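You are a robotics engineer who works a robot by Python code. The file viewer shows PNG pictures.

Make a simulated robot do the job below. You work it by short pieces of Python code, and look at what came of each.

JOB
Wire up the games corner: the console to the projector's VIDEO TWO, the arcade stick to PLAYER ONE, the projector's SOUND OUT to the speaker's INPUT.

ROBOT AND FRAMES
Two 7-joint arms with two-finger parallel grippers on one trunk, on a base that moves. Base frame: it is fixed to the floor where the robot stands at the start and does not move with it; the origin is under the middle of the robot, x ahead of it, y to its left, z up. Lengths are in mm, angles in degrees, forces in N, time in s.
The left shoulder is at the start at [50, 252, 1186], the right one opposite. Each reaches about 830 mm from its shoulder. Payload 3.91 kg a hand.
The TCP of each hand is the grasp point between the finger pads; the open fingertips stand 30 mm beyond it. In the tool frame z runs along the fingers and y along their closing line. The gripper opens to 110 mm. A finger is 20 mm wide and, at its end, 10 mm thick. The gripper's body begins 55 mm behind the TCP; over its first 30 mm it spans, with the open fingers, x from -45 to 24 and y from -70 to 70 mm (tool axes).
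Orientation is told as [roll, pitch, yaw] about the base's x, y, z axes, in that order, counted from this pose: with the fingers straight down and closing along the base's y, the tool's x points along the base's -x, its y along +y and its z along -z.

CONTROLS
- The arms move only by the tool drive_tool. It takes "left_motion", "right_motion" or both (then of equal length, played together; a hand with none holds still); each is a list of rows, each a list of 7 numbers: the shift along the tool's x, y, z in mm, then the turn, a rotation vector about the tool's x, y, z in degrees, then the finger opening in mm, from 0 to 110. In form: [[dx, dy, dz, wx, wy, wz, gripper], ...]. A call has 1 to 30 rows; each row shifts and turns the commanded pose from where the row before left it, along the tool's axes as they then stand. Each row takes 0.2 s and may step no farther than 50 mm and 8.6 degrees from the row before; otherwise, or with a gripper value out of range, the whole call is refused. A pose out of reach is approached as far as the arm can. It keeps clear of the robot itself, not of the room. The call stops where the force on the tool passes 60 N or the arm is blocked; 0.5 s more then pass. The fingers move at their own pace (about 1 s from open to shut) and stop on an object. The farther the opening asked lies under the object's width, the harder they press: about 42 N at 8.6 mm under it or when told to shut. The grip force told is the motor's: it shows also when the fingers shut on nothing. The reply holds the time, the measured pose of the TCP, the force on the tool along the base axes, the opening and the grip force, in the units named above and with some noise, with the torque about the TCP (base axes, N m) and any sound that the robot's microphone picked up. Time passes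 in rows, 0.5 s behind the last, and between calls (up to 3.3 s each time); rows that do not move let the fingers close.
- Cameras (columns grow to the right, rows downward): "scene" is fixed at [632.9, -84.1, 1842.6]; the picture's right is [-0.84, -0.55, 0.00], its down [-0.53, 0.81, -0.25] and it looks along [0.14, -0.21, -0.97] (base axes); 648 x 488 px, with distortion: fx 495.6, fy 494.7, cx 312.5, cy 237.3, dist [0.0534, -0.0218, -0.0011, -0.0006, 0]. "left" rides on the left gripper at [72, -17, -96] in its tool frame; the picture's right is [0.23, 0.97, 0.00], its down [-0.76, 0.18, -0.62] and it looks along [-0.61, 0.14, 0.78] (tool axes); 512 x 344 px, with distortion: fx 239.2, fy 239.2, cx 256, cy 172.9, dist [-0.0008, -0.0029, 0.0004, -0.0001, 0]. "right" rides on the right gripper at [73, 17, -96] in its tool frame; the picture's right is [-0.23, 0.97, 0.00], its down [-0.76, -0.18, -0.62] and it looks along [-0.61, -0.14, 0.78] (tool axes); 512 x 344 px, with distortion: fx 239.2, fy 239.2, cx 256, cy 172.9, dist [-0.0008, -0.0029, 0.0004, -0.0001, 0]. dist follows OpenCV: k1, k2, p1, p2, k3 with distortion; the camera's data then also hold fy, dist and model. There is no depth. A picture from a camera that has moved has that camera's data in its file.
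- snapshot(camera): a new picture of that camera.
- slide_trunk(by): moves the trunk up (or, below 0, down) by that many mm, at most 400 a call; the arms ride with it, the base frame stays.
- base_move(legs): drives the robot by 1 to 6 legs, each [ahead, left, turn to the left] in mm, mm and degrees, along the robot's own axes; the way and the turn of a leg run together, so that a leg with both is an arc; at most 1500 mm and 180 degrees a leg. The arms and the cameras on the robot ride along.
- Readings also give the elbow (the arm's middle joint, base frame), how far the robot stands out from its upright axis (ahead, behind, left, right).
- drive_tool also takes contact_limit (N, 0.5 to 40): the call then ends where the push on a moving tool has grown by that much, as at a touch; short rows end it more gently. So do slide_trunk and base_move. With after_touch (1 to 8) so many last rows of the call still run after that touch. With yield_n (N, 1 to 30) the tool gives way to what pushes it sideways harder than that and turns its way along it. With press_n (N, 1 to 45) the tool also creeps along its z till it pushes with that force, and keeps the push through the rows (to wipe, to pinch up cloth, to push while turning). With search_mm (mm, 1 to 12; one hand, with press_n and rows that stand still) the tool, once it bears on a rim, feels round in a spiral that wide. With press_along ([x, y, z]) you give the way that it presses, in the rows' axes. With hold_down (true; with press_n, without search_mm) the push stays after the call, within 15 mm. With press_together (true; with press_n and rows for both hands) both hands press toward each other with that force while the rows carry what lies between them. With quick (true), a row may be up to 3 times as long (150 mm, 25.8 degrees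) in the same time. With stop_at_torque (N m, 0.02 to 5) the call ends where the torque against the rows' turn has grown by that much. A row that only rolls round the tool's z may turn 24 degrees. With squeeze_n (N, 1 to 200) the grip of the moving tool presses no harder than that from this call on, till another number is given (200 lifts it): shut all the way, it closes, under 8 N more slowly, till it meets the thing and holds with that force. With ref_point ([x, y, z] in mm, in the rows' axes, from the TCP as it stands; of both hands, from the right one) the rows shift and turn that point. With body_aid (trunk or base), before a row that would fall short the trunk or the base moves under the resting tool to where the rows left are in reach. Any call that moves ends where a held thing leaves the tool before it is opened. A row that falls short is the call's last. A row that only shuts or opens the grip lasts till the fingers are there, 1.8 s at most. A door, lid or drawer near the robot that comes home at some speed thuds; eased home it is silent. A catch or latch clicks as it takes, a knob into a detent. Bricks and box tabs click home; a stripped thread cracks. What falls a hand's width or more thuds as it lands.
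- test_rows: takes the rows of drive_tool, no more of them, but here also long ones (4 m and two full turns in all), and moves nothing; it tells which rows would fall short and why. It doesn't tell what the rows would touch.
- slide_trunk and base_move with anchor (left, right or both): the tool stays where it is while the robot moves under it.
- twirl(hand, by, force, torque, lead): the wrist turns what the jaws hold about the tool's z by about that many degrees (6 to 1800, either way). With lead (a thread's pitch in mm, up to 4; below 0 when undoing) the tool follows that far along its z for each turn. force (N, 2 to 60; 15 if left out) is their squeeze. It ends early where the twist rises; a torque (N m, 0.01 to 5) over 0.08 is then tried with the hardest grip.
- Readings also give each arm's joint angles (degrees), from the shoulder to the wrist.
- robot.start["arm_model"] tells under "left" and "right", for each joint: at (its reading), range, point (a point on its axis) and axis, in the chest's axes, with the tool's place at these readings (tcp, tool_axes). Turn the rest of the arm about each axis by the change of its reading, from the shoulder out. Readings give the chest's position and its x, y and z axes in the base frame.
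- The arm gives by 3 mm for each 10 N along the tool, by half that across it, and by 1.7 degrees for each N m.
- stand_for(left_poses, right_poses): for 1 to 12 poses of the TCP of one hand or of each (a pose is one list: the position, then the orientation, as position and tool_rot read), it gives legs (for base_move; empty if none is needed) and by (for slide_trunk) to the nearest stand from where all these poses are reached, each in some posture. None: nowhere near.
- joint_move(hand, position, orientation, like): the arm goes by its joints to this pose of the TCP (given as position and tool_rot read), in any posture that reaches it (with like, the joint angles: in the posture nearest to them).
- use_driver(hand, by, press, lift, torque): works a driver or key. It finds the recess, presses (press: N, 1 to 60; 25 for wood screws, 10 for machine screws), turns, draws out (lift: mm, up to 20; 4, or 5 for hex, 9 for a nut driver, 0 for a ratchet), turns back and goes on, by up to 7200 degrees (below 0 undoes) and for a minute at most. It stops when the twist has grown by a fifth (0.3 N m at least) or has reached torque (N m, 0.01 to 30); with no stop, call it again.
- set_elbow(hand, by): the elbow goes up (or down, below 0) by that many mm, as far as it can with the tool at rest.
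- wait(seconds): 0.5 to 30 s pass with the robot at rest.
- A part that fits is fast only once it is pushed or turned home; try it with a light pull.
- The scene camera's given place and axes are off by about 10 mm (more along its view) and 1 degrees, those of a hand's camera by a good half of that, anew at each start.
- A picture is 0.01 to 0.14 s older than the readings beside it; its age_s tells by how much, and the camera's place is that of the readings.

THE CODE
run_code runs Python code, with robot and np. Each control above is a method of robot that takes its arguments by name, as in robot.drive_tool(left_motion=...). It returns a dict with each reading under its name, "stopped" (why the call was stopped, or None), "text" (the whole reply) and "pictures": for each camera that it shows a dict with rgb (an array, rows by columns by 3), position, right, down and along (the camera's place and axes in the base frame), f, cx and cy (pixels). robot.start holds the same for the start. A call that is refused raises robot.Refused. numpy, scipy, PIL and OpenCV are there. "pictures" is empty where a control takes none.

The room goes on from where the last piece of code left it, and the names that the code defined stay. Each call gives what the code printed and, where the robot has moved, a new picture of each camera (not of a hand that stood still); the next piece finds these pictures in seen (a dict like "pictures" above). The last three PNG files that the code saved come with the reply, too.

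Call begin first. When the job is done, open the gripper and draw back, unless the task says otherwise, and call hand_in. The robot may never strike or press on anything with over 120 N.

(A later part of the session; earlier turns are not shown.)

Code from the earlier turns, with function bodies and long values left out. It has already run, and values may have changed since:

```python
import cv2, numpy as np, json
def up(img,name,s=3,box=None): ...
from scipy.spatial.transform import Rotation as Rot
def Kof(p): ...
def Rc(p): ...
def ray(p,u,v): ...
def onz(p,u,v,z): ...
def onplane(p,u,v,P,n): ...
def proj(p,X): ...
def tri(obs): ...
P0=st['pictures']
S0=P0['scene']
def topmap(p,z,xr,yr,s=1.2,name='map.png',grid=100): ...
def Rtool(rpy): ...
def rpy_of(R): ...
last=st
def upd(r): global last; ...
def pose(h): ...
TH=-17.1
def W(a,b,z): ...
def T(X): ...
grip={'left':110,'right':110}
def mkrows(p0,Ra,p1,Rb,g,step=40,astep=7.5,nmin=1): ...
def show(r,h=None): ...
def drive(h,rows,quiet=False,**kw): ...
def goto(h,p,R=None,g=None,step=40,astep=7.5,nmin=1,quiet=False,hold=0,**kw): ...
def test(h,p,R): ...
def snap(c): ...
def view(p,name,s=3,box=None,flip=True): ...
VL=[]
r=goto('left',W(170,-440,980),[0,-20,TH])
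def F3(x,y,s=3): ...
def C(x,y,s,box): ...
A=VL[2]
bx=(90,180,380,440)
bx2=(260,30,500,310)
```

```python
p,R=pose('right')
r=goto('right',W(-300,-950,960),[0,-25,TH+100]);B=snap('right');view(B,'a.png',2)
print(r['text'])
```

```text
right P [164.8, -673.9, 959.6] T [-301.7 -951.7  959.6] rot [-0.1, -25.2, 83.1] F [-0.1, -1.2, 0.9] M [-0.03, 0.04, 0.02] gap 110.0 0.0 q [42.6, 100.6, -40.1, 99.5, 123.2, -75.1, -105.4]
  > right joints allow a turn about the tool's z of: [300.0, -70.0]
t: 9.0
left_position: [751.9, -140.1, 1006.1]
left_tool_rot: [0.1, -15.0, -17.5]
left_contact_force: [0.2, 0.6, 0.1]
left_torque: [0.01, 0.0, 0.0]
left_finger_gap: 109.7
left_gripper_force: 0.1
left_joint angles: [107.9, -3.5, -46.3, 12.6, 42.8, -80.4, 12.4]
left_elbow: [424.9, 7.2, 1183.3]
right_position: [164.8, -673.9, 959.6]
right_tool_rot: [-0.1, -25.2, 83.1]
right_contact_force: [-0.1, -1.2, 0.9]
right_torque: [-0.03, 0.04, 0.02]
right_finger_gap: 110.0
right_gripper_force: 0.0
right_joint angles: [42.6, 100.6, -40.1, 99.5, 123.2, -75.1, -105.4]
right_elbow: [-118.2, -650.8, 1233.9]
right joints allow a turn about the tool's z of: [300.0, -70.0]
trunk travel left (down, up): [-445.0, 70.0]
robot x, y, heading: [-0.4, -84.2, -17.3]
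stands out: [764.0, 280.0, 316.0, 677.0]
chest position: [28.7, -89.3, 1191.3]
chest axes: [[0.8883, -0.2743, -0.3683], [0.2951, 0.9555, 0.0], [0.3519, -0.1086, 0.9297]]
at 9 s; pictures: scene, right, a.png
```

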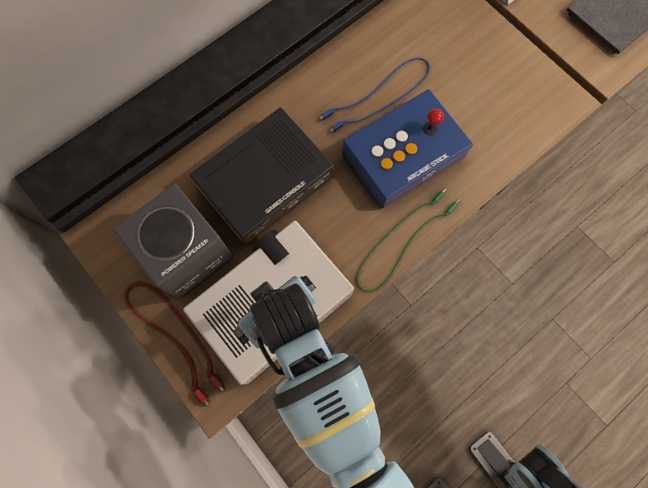

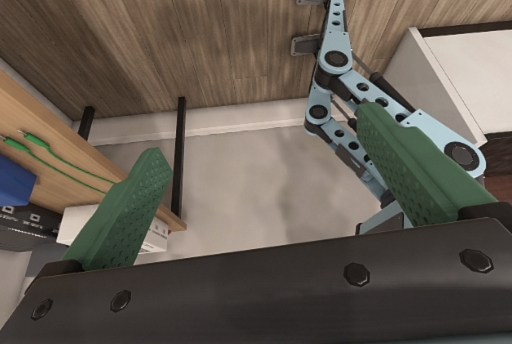

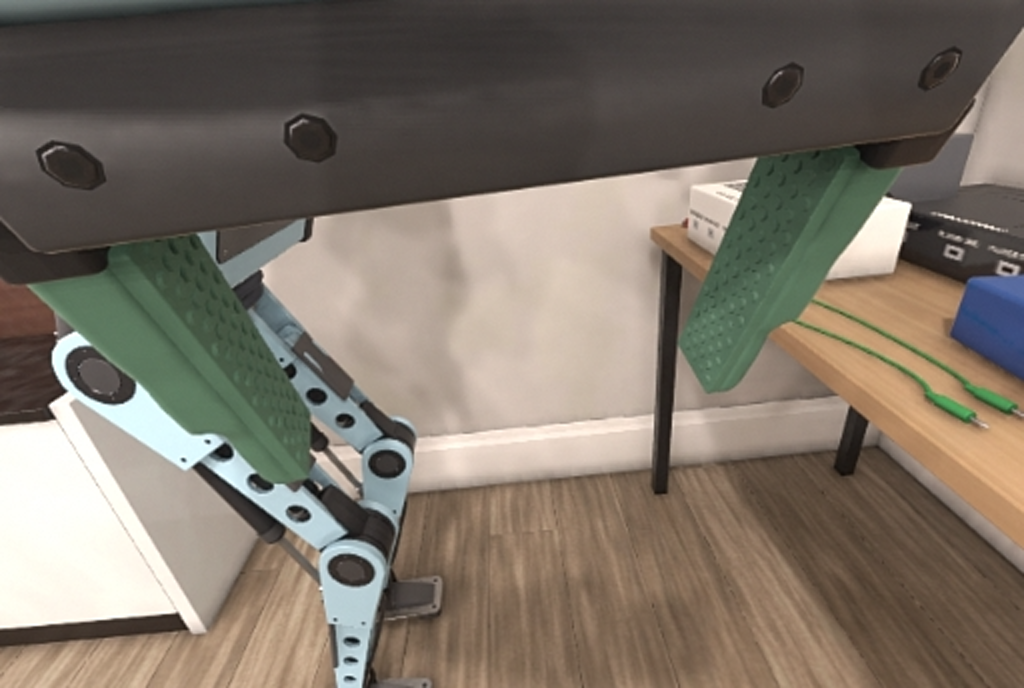

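```python
r=goto('right',W(-250,-900,1000),[0,-10,TH+10],quiet=True)
r=goto('left',W(0,-260,1010),[0,-15,TH],quiet=True)
r=upd(robot.base_move(legs=[[280,0,0]]));print(r['text']);show(r)
```

```text
t: 16.2
left_position: [922.3, -181.7, 1010.8]
left_tool_rot: [0.2, -15.2, -16.8]
left_contact_force: [-0.3, -0.2, -0.1]
left_torque: [0.01, 0.01, -0.05]
left_finger_gap: 109.7
left_gripper_force: 0.1
left_joint angles: [85.8, 17.0, -42.0, 76.7, 42.1, -106.4, 35.5]
left_elbow: [701.6, 48.0, 1068.7]
right_position: [497.0, -722.2, 1001.0]
right_tool_rot: [-0.1, -10.0, -7.2]
right_contact_force: [-0.2, 0.6, -0.6]
right_torque: [-0.01, 0.0, -0.01]
right_finger_gap: 110.0
right_gripper_force: 0.0
right_joint angles: [17.1, 116.9, -14.2, 119.5, 103.5, -51.8, 14.6]
right_elbow: [192.6, -716.8, 1323.4]
trunk travel left (down, up): [-444.0, 70.0]
robot x, y, heading: [266.4, -158.7, -16.8]
stands out: [660.0, 280.0, 410.0, 628.0]
chest position: [295.1, -170.9, 1192.5]
chest axes: [[0.8893, -0.2732, -0.3667], [0.2936, 0.9559, 0.0], [0.3505, -0.1077, 0.9304]]
left P [922.3, -181.7, 1010.8] T [ 277.6 -258.5 1010.8] rot [0.2, -15.2, -16.8] F [-0.3, -0.2, -0.1] M [0.01, 0.01, -0.05] gap 109.7 0.1 q [85.8, 17.0, -42.0, 76.7, 42.1, -106.4, 35.5]
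right P [497.0, -722.2, 1001.0] T [  30.  -900.2 1001. ] rot [-0.1, -10.0, -7.2] F [-0.2, 0.6, -0.6] M [-0.01, 0.0, -0.01] gap 110.0 0.0 q [17.1, 116.9, -14.2, 119.5, 103.5, -51.8, 14.6]
at 16 s; pictures: scene, right, left
```

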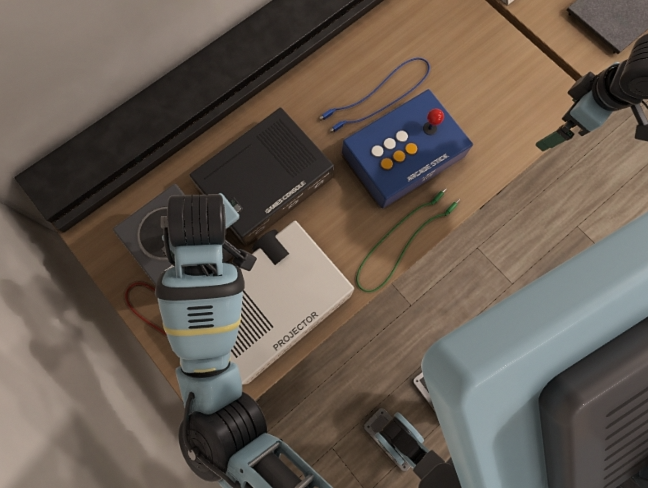

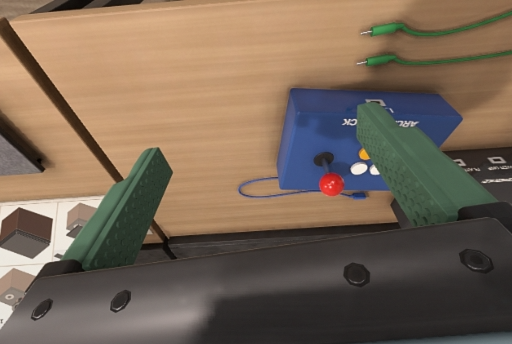

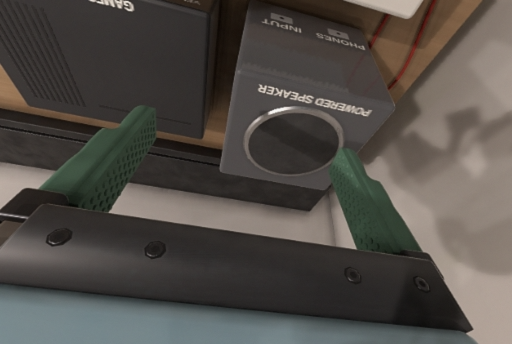

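```python
VL.append(seen['left']);VR=[P0['right'],B,seen['right']]
def F2(x,y): return F3(x,y,2)
for q in [(420,492),(640,470),(830,449)]: print('skirting',T(onz(B,*F2(*q),0)))
for q in [(660,494),(845,475)]: print('leg',T(onz(B,*F2(*q),0)))
print('cab',T(onz(B,*F2(205,634),0)))
r=goto('left',W(270,-380,960),[0,0,TH]);VL.append(snap('left'));view(VL[-1],'a.png')
r=goto('left',W(230,-470,930),[0,0,TH-10]);VL.append(snap('left'));view(VL[-1],'b.png')
print(r['left_elbow'],T(r['left_elbow']),r['stands out'])
```

```text
skirting [-633.63   24.86    0.  ]
skirting [24.93 28.13  0.  ]
skirting [594.29  38.46   0.  ]
leg [ 52.95 -72.93   0.  ]
leg [568.57 -69.1   -0.  ]
cab [-1074.77  -362.77     0.  ]
left P [878.4, -295.3, 960.5] T [ 269.  -380.   960.5] rot [0.2, 0.1, -17.1] F [-0.4, -1.1, 0.0] M [-0.03, 0.01, -0.01] gap 109.7 0.0 q [91.3, -3.4, -45.3, 47.3, 42.4, -105.4, 35.5]
  > left joints allow a turn about the tool's z of: [210.0, -150.0]
left P [814.3, -370.0, 929.6] T [ 229.7 -470.2  929.6] rot [0.1, -0.4, -27.0] F [0.7, 0.9, 0.2] M [-0.01, 0.03, -0.01] gap 109.7 0.1 q [88.0, -12.1, -48.9, 46.7, 40.3, -102.3, 34.1]
  > left joints allow a turn about the tool's z of: [210.0, -140.0]
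[652.1, -113.3, 1075.5] [  -0.78 -272.58 1075.5 ] [637.0, 280.0, 317.0, 628.0]
at 18 s; pictures: scene, left, a.png, b.png
```

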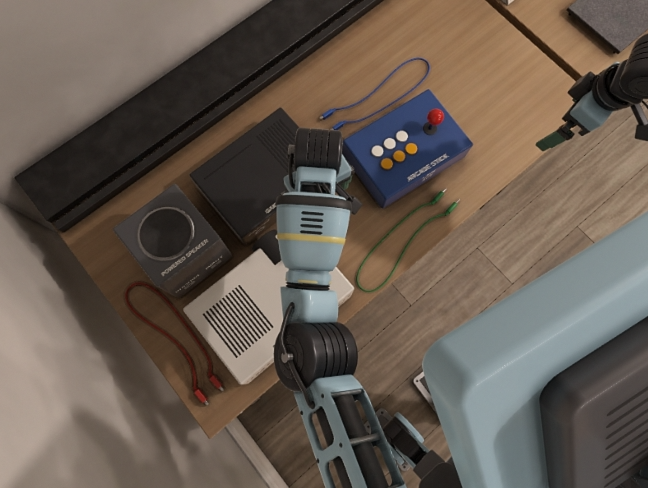

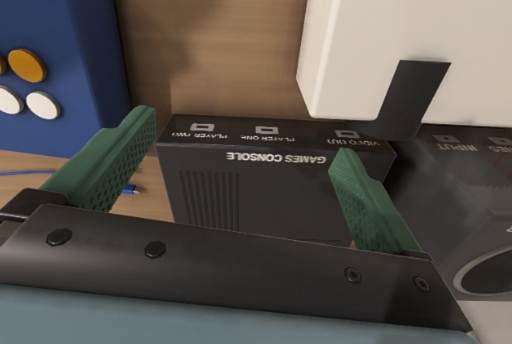

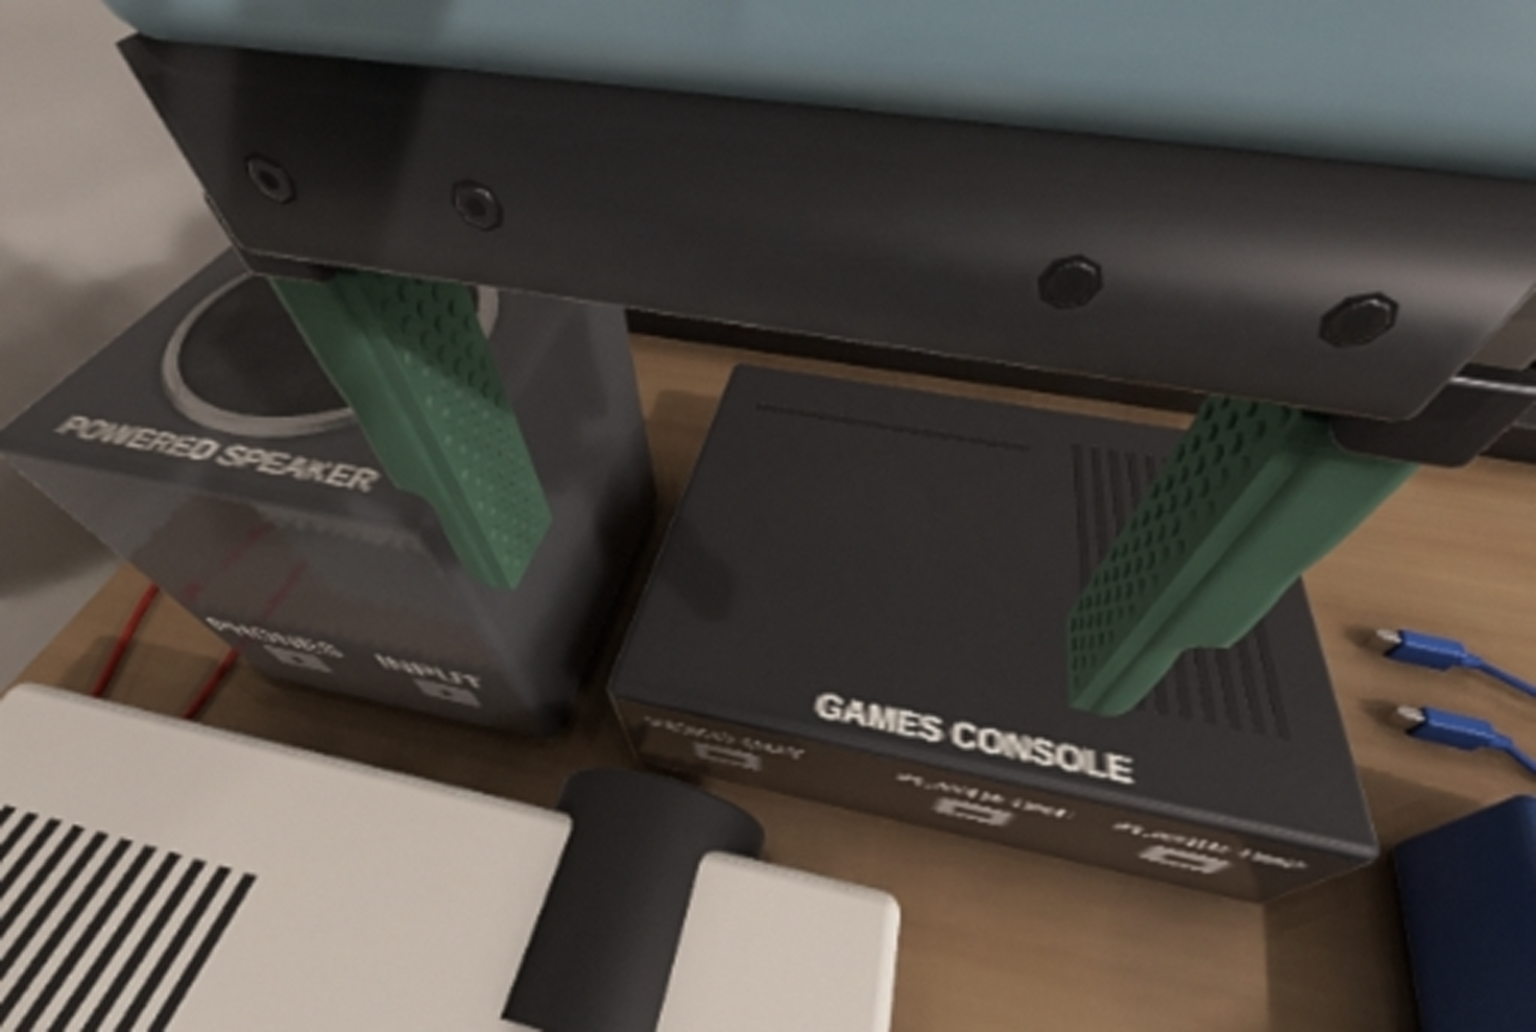

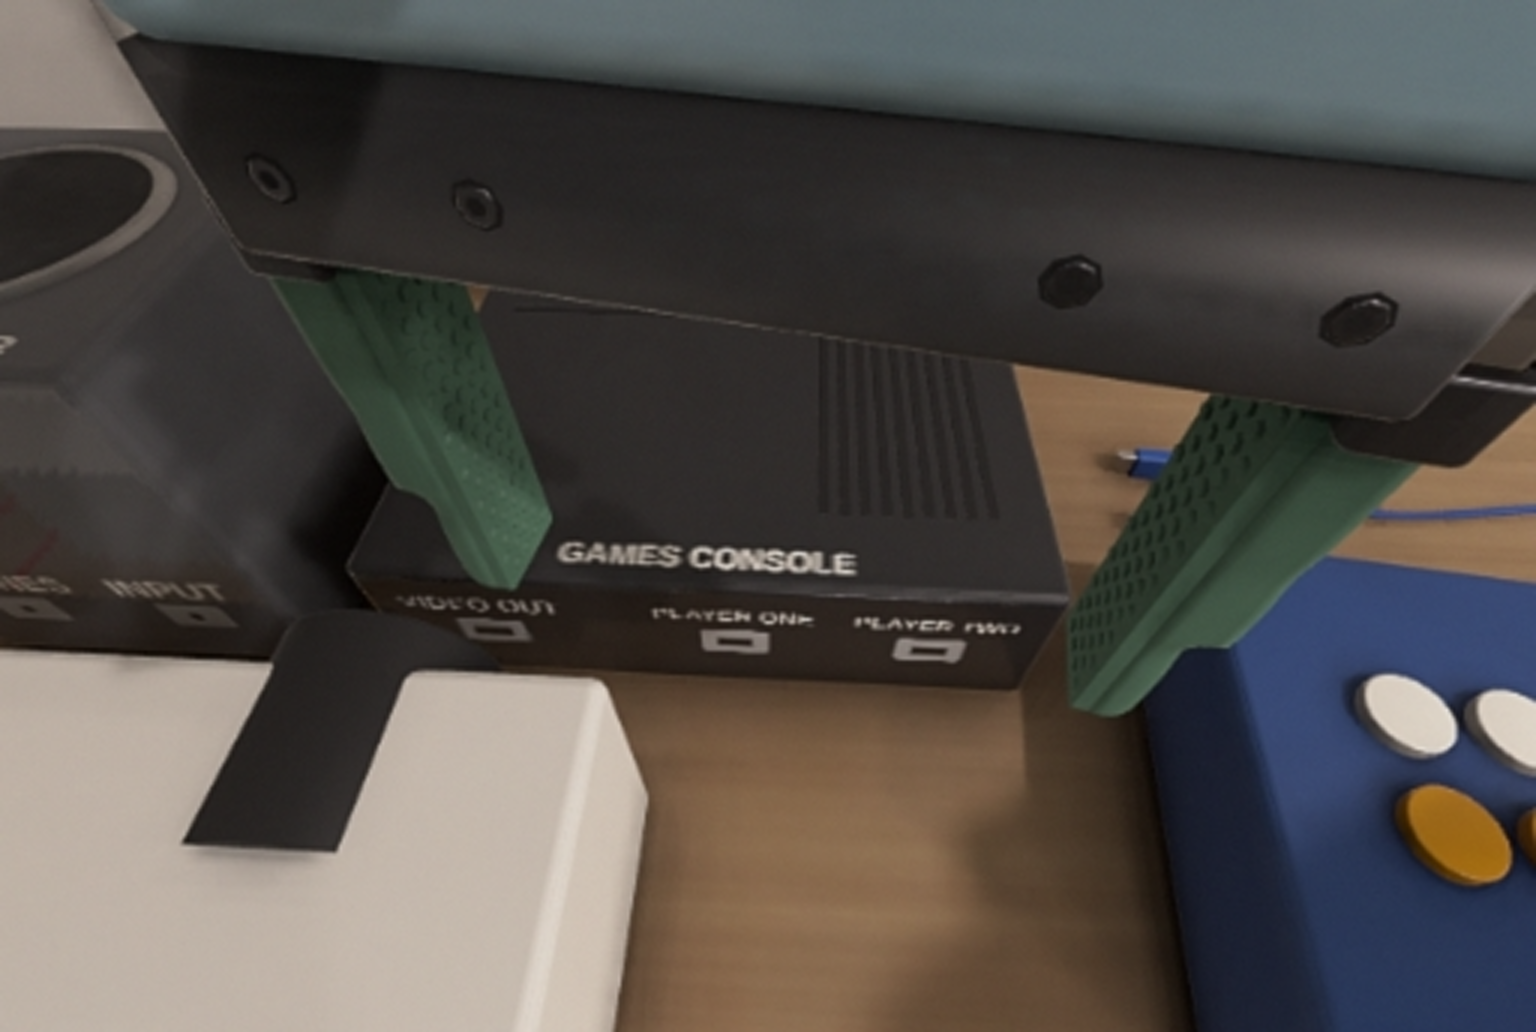

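```python
r=goto('left',W(100,-300,1020),[0,-15,TH],quiet=True)
def look(h,store=None):
    r=robot.snapshot(camera=h);upd(r);p=dict(r['pictures'][h])
    p['tcp']=np.array(last[h+'_position'],float);p['Rt']=Rtool(last[h+'_tool_rot']);p['hand']=h;p['gap']=last[h+'_finger_gap']
    if store is not None: store.append(p)
    return p
print(robot.snapshot(camera='right')['text'])
CR=[]
for (a,b,z,rpy) in [(180,-720,980,[0,0,TH]),(150,-740,980,[0,-25,TH]),(200,-780,970,[0,0,TH+40]),(240,-790,970,[0,-10,TH+80]),(200,-740,970,[20,0,TH+20]),(200,-690,970,[0,0,TH-35]),(240,-680,970,[0,0,TH-70]),(200,-700,970,[-20,0,TH-10])]:
    r=goto('right',W(a,b,z),rpy,hold=2);look('right',CR)
def sheet(L,name,cols=3,s=1):
    ims=[np.ascontiguousarray(p['rgb'][::-1,::-1]) for p in L]
    while len(ims)%cols: ims.append(np.zeros_like(ims[0]))
    up(np.vstack([np.hstack(ims[i:i+cols]) for i in range(0,len(ims),cols)]),name,s)
sheet(CR,'a.png')
for p in CR: print(p['Rt'].T@(p['position']-p['tcp']),np.degrees(Rot.from_matrix(p['Rt'].T@Rc(p)).as_rotvec()))
```

```text
taken
right P [692.9, -593.1, 979.2] T [ 179.3 -719.2  979.2] rot [0.0, -0.1, -17.1] F [0.1, -0.1, -0.3] M [0.0, 0.0, 0.02] gap 110.0 0.1 q [-40.5, 141.2, 44.2, 92.3, 112.9, -63.9, 39.3]
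  > right joints allow a turn about the tool's z of: [130.0, -210.0]
right P [659.1, -606.5, 980.8] T [ 150.9 -741.9  980.8] rot [0.2, -24.9, -17.2] F [0.5, -0.2, 0.1] M [0.02, -0.04, -0.02] gap 110.0 0.1 q [-32.7, 125.6, 39.7, 118.3, 73.8, -50.7, 67.0]
  > right joints allow a turn about the tool's z of: [110.0, -250.0]
right P [694.5, -654.5, 969.2] T [ 198.9 -777.4  969.2] rot [0.1, 0.1, 23.0] F [0.6, -0.4, 0.1] M [-0.01, -0.02, -0.01] gap 110.0 0.1 q [-43.5, 136.5, 46.0, 84.9, 111.8, -66.8, -10.1]
  > right joints allow a turn about the tool's z of: [190.0, -160.0]
right P [729.1, -680.0, 971.1] T [ 239.4 -791.6  971.1] rot [-0.1, -9.7, 63.0] F [-0.2, -0.4, -0.2] M [0.0, 0.02, 0.01] gap 110.0 0.1 q [-52.2, 135.7, 56.1, 70.8, 117.8, -68.3, -62.8]
  > right joints allow a turn about the tool's z of: [240.0, -110.0]
right P [707.8, -620.0, 970.3] T [ 201.4 -740.5  970.3] rot [20.1, -0.1, 2.5] F [-0.6, 0.9, 0.3] M [0.01, 0.02, 0.01] gap 110.0 0.0 q [-49.3, 136.8, 50.5, 76.0, 132.6, -68.6, -3.4]
  > right joints allow a turn about the tool's z of: [180.0, -170.0]
right P [720.6, -571.2, 970.2] T [ 199.3 -690.1  970.2] rot [0.0, 0.0, -51.8] F [-0.4, -1.3, 1.1] M [-0.01, -0.01, -0.01] gap 110.0 0.1 q [-46.9, 144.4, 51.6, 87.3, 110.3, -66.7, 76.3]
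  > right joints allow a turn about the tool's z of: [90.0, -250.0]
right P [762.4, -573.0, 969.2] T [ 239.8 -679.5  969.2] rot [0.2, 0.2, -87.3] F [-0.2, -0.3, -0.2] M [0.0, 0.05, 0.01] gap 110.0 0.0 q [-59.1, 146.8, 68.6, 74.5, 102.3, -76.6, 108.4]
  > right joints allow a turn about the tool's z of: [60.0, -280.0]
right P [718.7, -579.5, 971.1] T [ 200.  -698.6  971.1] rot [-20.3, 0.0, -26.9] F [-0.1, -0.5, 0.6] M [-0.03, 0.02, 0.0] gap 110.0 0.2 q [-64.1, 146.5, 77.5, 83.0, 84.3, -97.7, 58.8]
  > right joints allow a turn about the tool's z of: [110.0, -230.0]
[ 72.14  15.   -97.23] [-27.26 -34.38  98.74]
[ 73.1   17.39 -97.16] [-27.43 -34.53  98.74]
[ 74.15  15.27 -96.34] [-27.35 -34.57  98.8 ]
[ 73.68  16.33 -95.81] [-27.4  -34.62  98.74]
[ 73.3   15.69 -95.87] [-27.42 -34.54  98.78]
[ 72.6   16.41 -95.  ] [-27.35 -34.53  98.83]
[ 73.88  18.02 -94.78] [-27.43 -34.62  98.58]
[ 71.92  14.81 -95.26] [-27.42 -34.51  98.82]
at 36 s; pictures: scene, right, left, a.png
```

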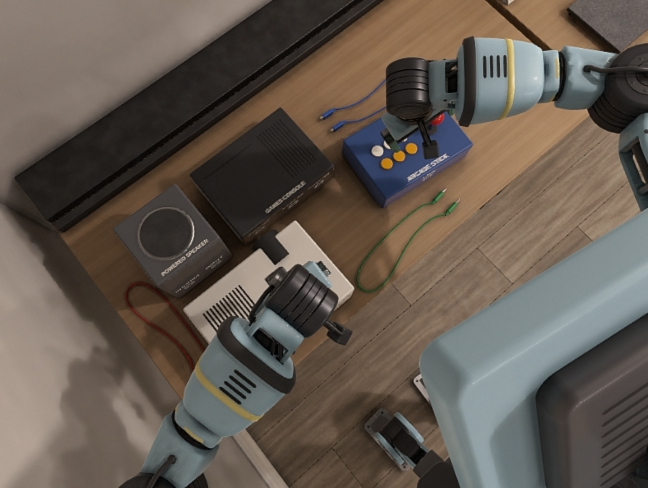

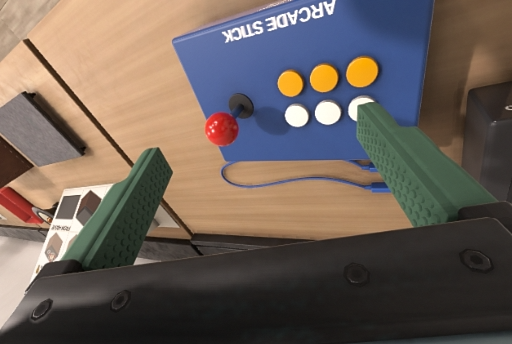

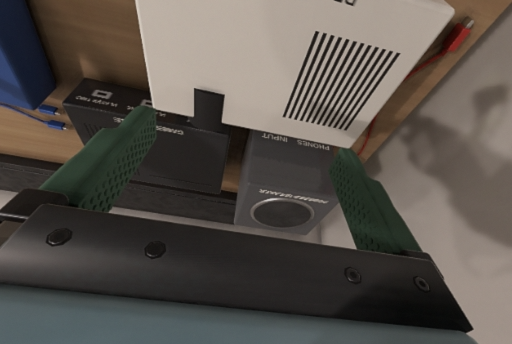

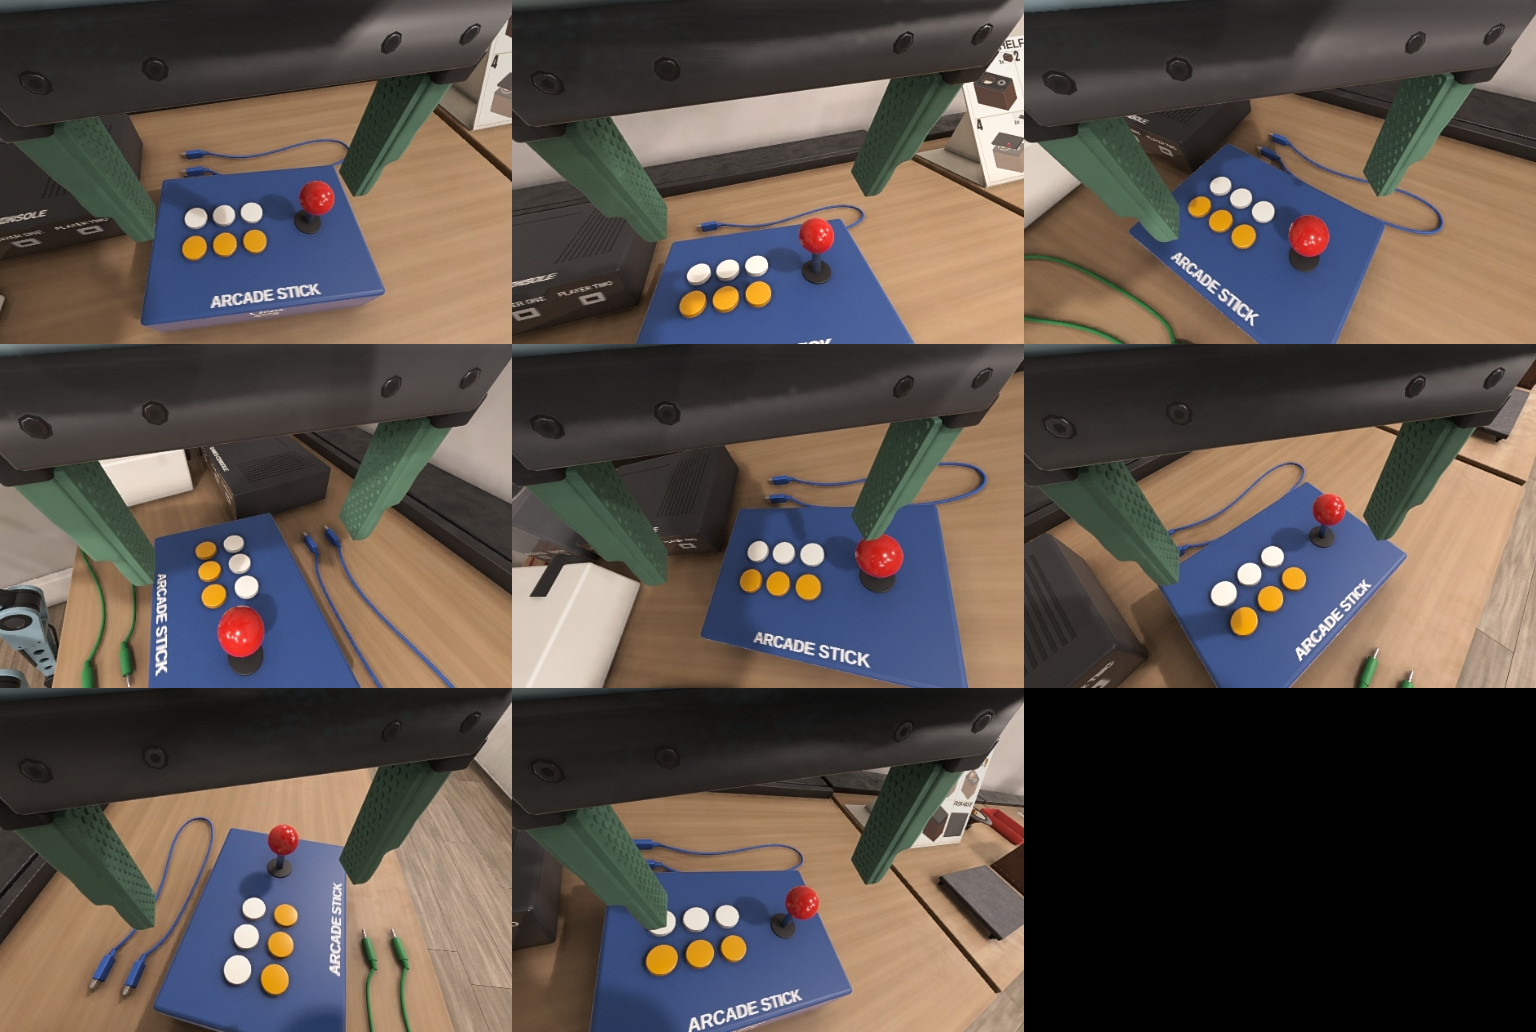

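```python
print(T(last['left_elbow']),last['stands out'],last['left_joint angles'],T(last['right_elbow']))
r=robot.snapshot(camera='right');print({k:v for k,v in r.items() if k!='pictures'})
for i in range(5):
    r=upd(robot.wait(seconds=0.5));s=robot.snapshot(camera='right')['pictures']['right'];s2=robot.snapshot(camera='right')['pictures']['right']
    print(r['t'],r['right_position'],r['right_tool_rot'],s['position'],s2['position'],r['chest position'],r['robot x, y, heading'],r['left_position'],r['left_contact_force'])
print(r['text'])
```

```text
[ -20.31   -8.45 1138.3 ] [621.0, 280.0, 495.0, 486.0] [100.6, 36.1, -73.3, 118.6, 72.0, -100.2, 77.7] [ -11.75 -846.37 1195.4 ]
{'stopped': None, 'text': 'taken', 'taken': ''}
36.1 [718.7, -579.4, 971.2] [-20.3, 0.0, -27.0] [ 675.9 -505.1 1055.4] [ 675.9 -505.1 1055.4] [296.9, -171.5, 1191.0] [266.5, -158.8, -16.8] [744.0, -169.4, 1021.0] [-0.1, -0.3, -0.5]
36.6 [718.7, -579.4, 971.1] [-20.3, 0.0, -27.0] [ 675.9 -505.  1055.3] [ 675.9 -505.  1055.3] [296.9, -171.5, 1191.0] [266.5, -158.8, -16.8] [744.0, -169.4, 1021.0] [0.1, 0.1, -0.8]
37.1 [718.7, -579.4, 971.1] [-20.3, 0.0, -27.0] [ 675.9 -505.  1055.3] [ 675.9 -505.  1055.3] [296.9, -171.5, 1191.0] [266.5, -158.8, -16.8] [744.0, -169.4, 1021.0] [0.3, 0.0, 0.3]
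37.6 [718.7, -579.4, 971.1] [-20.3, 0.0, -27.0] [ 675.9 -505.  1055.3] [ 675.9 -505.  1055.3] [296.9, -171.5, 1191.0] [266.5, -158.8, -16.8] [744.0, -169.4, 1021.0] [0.1, -0.2, 0.1]
38.2 [718.7, -579.4, 971.1] [-20.3, 0.0, -27.0] [ 675.9 -505.  1055.3] [ 675.9 -505.  1055.3] [296.9, -171.5, 1191.0] [266.5, -158.8, -16.8] [744.0, -169.4, 1021.0] [1.1, 0.0, 0.8]
t: 38.2
left_position: [744.0, -169.4, 1021.0]
left_tool_rot: [-0.2, -14.8, -17.3]
left_contact_force: [1.1, 0.0, 0.8]
left_mean force: [0.1, -0.11, -0.46]
left_torque: [-0.01, 0.03, -0.01]
left_finger_gap: 109.7
left_gripper_force: 0.0
left_joint angles: [100.6, 36.1, -73.3, 118.6, 72.0, -100.2, 77.7]
left_elbow: [711.1, 144.9, 1138.3]
right_position: [718.7, -579.4, 971.1]
right_tool_rot: [-20.3, 0.0, -27.0]
right_contact_force: [0.0, 0.0, 0.0]
right_mean force: [-0.28, 0.0, -0.01]
right_torque: [0.01, -0.01, 0.02]
right_finger_gap: 110.0
right_gripper_force: 0.0
right_joint angles: [-64.1, 146.5, 77.5, 83.0, 84.3, -97.7, 58.9]
right_elbow: [472.9, -658.5, 1195.4]
trunk travel left (down, up): [-444.0, 70.0]
robot x, y, heading: [266.5, -158.8, -16.8]
stands out: [621.0, 280.0, 495.0, 486.0]
chest position: [296.9, -171.5, 1191.0]
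chest axes: [[0.8879, -0.2728, -0.3704], [0.2936, 0.9559, 0.0], [0.354, -0.1088, 0.9289]]
at 38 s; pictures: scene
```

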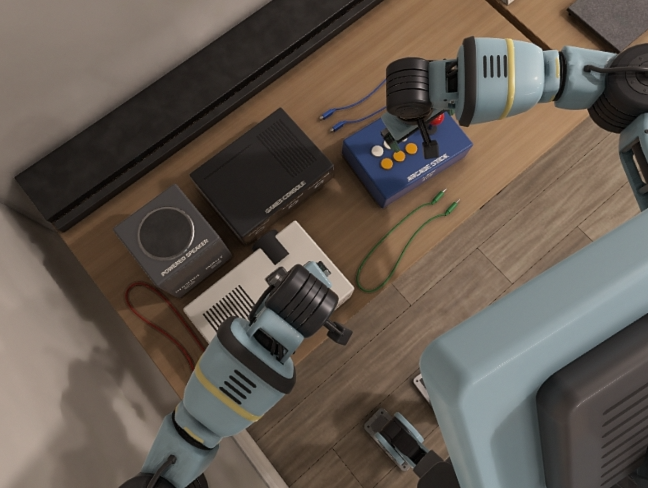

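```python
r=upd(robot.base_move(legs=[[0,-130,0]]));show(r);print(T(r['left_elbow']),r['stands out'],T(list(r['robot x, y, heading'][:2])+[0]))
def blobs(p):
    im=p['rgb'].astype(float);R_,G_,B_=im[...,0],im[...,1],im[...,2]
    out={}
    for n,m in dict(o=(R_>170)&(B_<70)&(G_>100)&(R_-G_>35),w=(R_>175)&(G_>165)&(B_>160),r=(R_>1.9*G_)&(R_>1.9*B_)&(R_>70)).items():
        m=cv2.morphologyEx(m.astype(np.uint8),cv2.MORPH_CLOSE,np.ones((3,3))) if n!='w' else m.astype(np.uint8)
        m=cv2.morphologyEx(m,cv2.MORPH_OPEN,np.ones((5,5)))
        cs,_=cv2.findContours(m,cv2.RETR_EXTERNAL,cv2.CHAIN_APPROX_NONE)
        L=[]
        for c in cs:
            a=cv2.contourArea(c)
            if 120<a<2500 and len(c)>10:
                e=cv2.fitEllipse(c);ea=np.pi*e[1][0]*e[1][1]/4
                if abs(a/ea-1)<0.04: L.append((e[0],e[1]))
        out[n]=L
    return out
for p in CR:
    b=blobs(p);print({k:[T(onz(p,*c,826 if k!='r' else 880))[:2].round(1).tolist() for c,_ in v] for k,v in b.items()})
up(CR[6]['rgb'],'a.png',5,(250,10,450,200))
```

```text
left P [705.8, -292.7, 1022.4] T [ 103.3 -428.3 1022.4] rot [-0.1, -14.8, -17.3] F [-0.2, -0.4, -0.2] M [-0.03, -0.05, 0.0] gap 109.7 0.0 q [100.6, 36.1, -73.3, 118.6, 72.0, -100.2, 77.6]
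right P [680.6, -703.7, 971.3] T [ 200.1 -828.5  971.3] rot [-20.3, 0.0, -27.0] F [0.5, -0.8, 0.3] M [0.02, 0.01, 0.04] gap 110.0 0.1 q [-64.1, 146.5, 77.5, 83.0, 84.3, -97.7, 58.9]
[ -21.68 -139.02 1135.7 ] [621.0, 280.0, 495.0, 487.0] [-353.44 -556.      0.  ]
{'o': [[205.6, -726.1], [209.4, -694.0], [212.9, -662.2]], 'w': [[240.6, -730.7], [248.1, -666.5]], 'r': [[212.6, -789.3]]}
{'o': [[199.3, -726.8], [203.1, -695.4], [206.7, -663.6]], 'w': [[234.5, -731.7], [239.0, -699.3], [242.8, -667.3]], 'r': [[203.4, -789.1]]}
{'o': [[213.5, -670.0], [210.0, -701.8], [205.9, -733.6]], 'w': [[248.9, -674.2], [245.0, -706.1], [241.1, -737.8]], 'r': [[213.6, -799.2]]}
{'o': [[217.9, -673.9], [214.2, -706.0], [210.6, -738.3]], 'w': [[252.9, -677.5], [249.1, -710.2], [245.3, -742.2]], 'r': [[220.0, -805.7]]}
{'o': [[210.8, -701.4], [207.2, -733.3]], 'w': [[249.9, -674.7], [245.7, -705.6], [242.1, -737.8]], 'r': [[214.1, -798.6]]}
{'o': [[207.5, -722.1], [211.2, -690.0], [214.9, -658.4]], 'w': [[242.0, -727.1], [246.1, -695.1], [249.9, -662.9]], 'r': [[215.0, -783.1]]}
{'o': [[220.7, -654.3]], 'w': [[247.6, -723.2], [251.4, -691.1], [255.1, -659.0]], 'r': [[223.1, -778.1]]}
{'o': [[207.2, -721.8], [211.1, -689.7], [214.8, -657.6]], 'w': [[242.2, -726.4], [246.0, -694.4]], 'r': [[214.4, -782.4]]}
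at 40 s; pictures: scene, right, left, a.png
```

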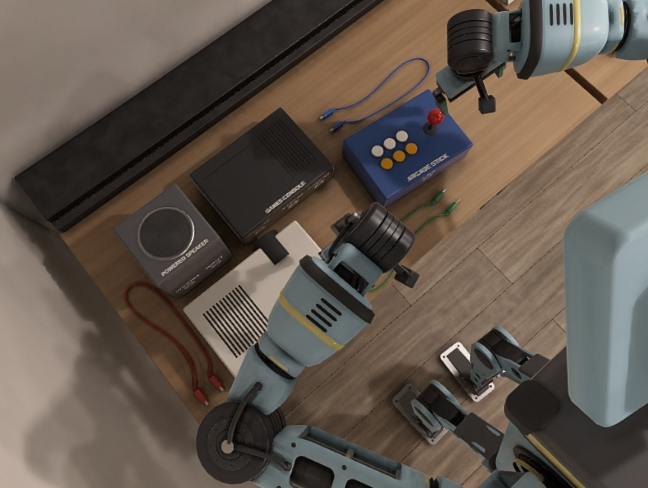

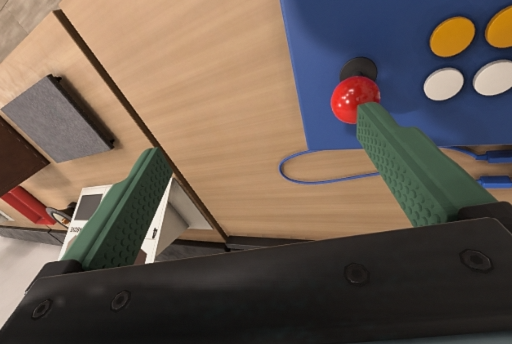

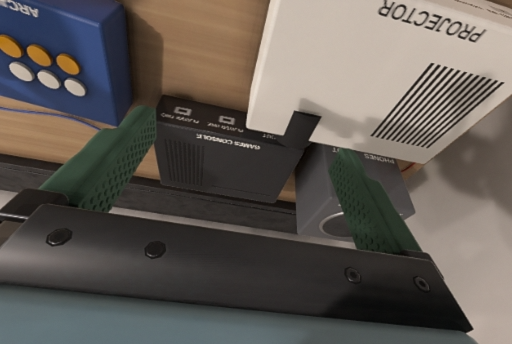

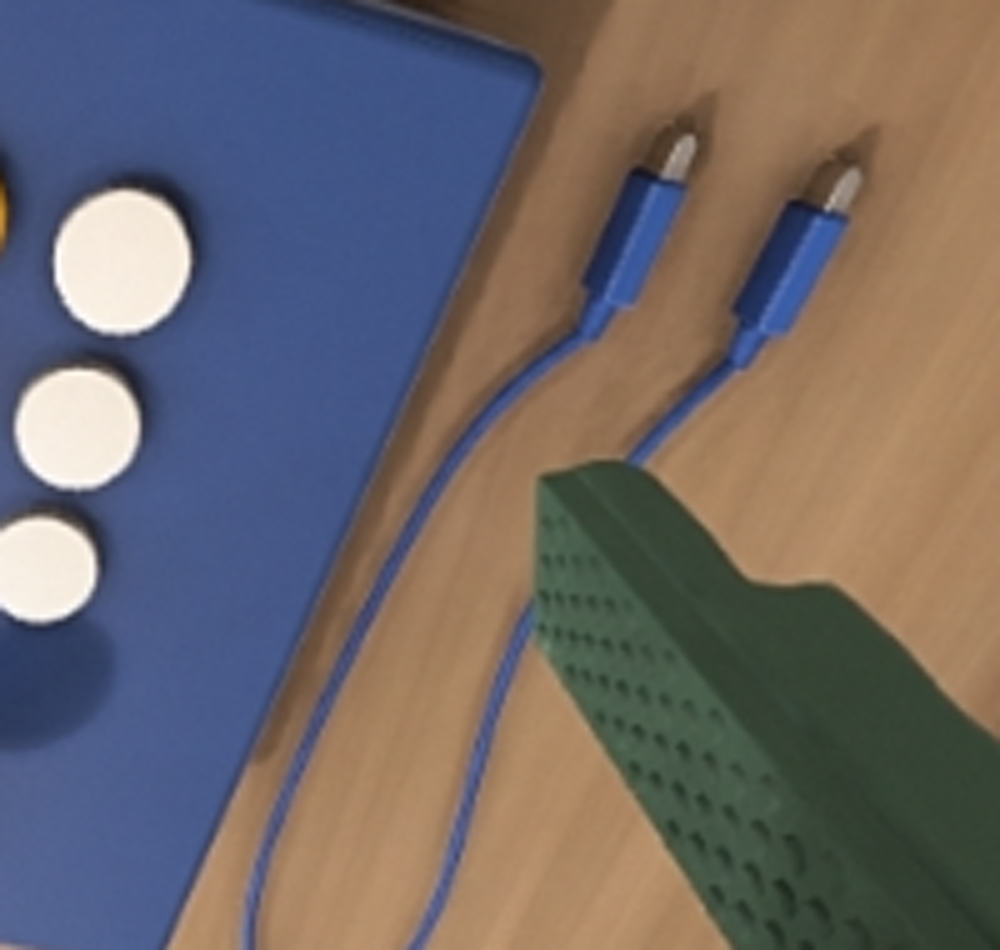

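```python
from scipy.optimize import least_squares
from scipy.ndimage import map_coordinates
def rays(p,uv):
    x=cv2.undistortPoints(np.array(uv,float).reshape(-1,1,2),Kof(p),np.array(p['dist'],float))[:,0]
    d=np.c_[x,np.ones(len(x))]@Rc(p).T
    return np.array(p['position'],float),d/np.linalg.norm(d,axis=1)[:,None]
def refine_button(p,c,ax,z=826):
    im=p['rgb'].astype(float).sum(2)-p['rgb'][...,2]*1.0
    X0=onz(p,*c,z);th=np.linspace(0,2*np.pi,72,endpoint=False);rr=np.arange(8,17,0.1)
    for it in range(2):
        pts=X0+np.stack([np.outer(np.cos(th),rr),np.outer(np.sin(th),rr),np.zeros((72,len(rr)))],-1)
        uv=proj(p,pts.reshape(-1,3));v=map_coordinates(im,[uv[:,1],uv[:,0]],order=3).reshape(72,-1)
        g=-np.gradient(v,axis=1);r=rr[g.argmax(1)]
        E=np.c_[X0[0]+r*np.cos(th),X0[1]+r*np.sin(th)]
        s=least_squares(lambda q:np.hypot(E[:,0]-q[0],E[:,1]-q[1])-q[2],[X0[0],X0[1],12],loss='cauchy',f_scale=0.15)
        X0=np.array([s.x[0],s.x[1],z])
    return proj(p,X0),s.x[2],np.median(abs(s.fun))
BT={0:(210,-663),1:(207,-696),2:(205,-729),3:(248,-667),4:(244,-700),5:(241,-732)}
def button_obs(L):
    obs=[]
    for i,p in enumerate(L):
        b=blobs(p)
        for k in 'ow':
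            for c,ax in b[k]:
                t=T(onz(p,*c,826))[:2]
                j=min(BT,key=lambda j:np.hypot(*(t-BT[j])))
                if np.hypot(*(t-BT[j]))<17:
                    uv,rad,e=refine_button(p,c,ax)
                    if e<0.15: obs.append((i,j,uv))
    return obs
obsR=button_obs(CR);print(len(obsR))
MN={'right':(np.array([73,17,-96.]),None),'left':(np.array([72,-17,-96.]),None)}
def corrected(p,x):
    q=dict(p);R=Rc(p);q['position']=np.array(p['position'])+R@x[:3];R2=R@Rot.from_rotvec(np.radians(x[3:6])).as_matrix()
    q['right'],q['down'],q['along']=R2.T;return q
RmR=Rot.from_matrix([p['Rt'].T@Rc(p) for p in CR]).mean().as_matrix()
def fromtcp(p,m,Rm):
    q=dict(p);q['position']=p['tcp']+p['Rt']@m;q['right'],q['down'],q['along']=(p['Rt']@Rm).T;return q
def ba(L,obs):
    def f(x):
        Q=[corrected(p,x) for p in L];X=x[6:].reshape(-1,3)
        return np.concatenate([proj(Q[i],X[j])-uv for i,j,uv in obs]+[x[:3]*0.02])
    x0=np.r_[np.zeros(6),np.array([W(*BT[j],826) for j in range(6)]).ravel()]
    s=least_squares(f,x0);print('rms',np.sqrt((s.fun**2).mean()),s.x[:6],'\n',T(s.x[6:].reshape(-1,3)))
    return s
s1=ba(CR,obsR)
s2=ba([fromtcp(p,MN['right'][0],RmR) for p in CR],obsR)
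```

```text
32
rms 0.44721046174042844 [ 1.53 -1.25  5.34 -0.16 -0.05 -0.7 ] 
 [[ 219.81 -661.41  812.39]
 [ 216.07 -695.1   813.03]
 [ 212.41 -728.54  812.95]
 [ 256.92 -665.47  810.35]
 [ 252.51 -698.56  812.82]
 [ 249.69 -732.66  811.1 ]]
rms 0.4228962978727846 [-6.5  -0.07  7.53  0.64  1.16  0.55] 
 [[ 218.92 -660.61  811.05]
 [ 215.08 -694.32  810.92]
 [ 211.24 -727.53  809.84]
 [ 255.47 -664.98  809.85]
 [ 251.66 -698.38  810.4 ]
 [ 247.82 -731.9   809.23]]
at 40 s; pictures: none, as the robot has not moved
```

```python
r=goto('left',W(150,-290,930),[0,0,TH],hold=1)
print(T(r['left_elbow']))
r=goto('right',W(200,-950,900+60),[0,0,TH],hold=1)
FG={'left':[],'right':[]}
for g in [110,85,60,35,12]:
    r=upd(robot.drive_tool(left_motion=[[0,0,0,0,0,0,g]]*4,right_motion=[[0,0,0,0,0,0,g]]*4))
    for h in FG: look(h,FG[h]); grip[h]=g
    print(r['left_finger_gap'],r['right_finger_gap'])
sheet(FG['left'],'a.png');sheet(FG['right'],'b.png')
up(FG['right'][3]['rgb'],'c.png',6,(160,80,380,260))
```

```text
left P [789.9, -173.3, 928.8] T [ 148.6 -289.4  928.8] rot [-0.1, 0.2, -17.1] F [-0.9, 0.1, 0.4] M [0.04, 0.0, 0.01] gap 109.7 0.0 q [92.6, 49.1, -74.8, 99.8, 78.1, -92.5, 48.8]
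  > left joints allow a turn about the tool's z of: [220.0, -120.0]
[ -74.77  -76.99 1113.7 ]
right P [644.4, -821.4, 959.3] T [ 200.1 -951.6  959.3] rot [0.1, -0.2, -16.9] F [0.0, -0.3, 0.3] M [0.0, 0.01, 0.01] gap 110.0 0.1 q [-53.4, 128.9, 59.6, 81.5, 102.5, -73.2, 25.9]
  > right joints allow a turn about the tool's z of: [160.0, -200.0]
109.7 110.0
84.9 85.1
59.9 59.9
35.1 35.2
12.2 11.8
at 49 s; pictures: scene, right, left, a.png, b.png, c.png
```

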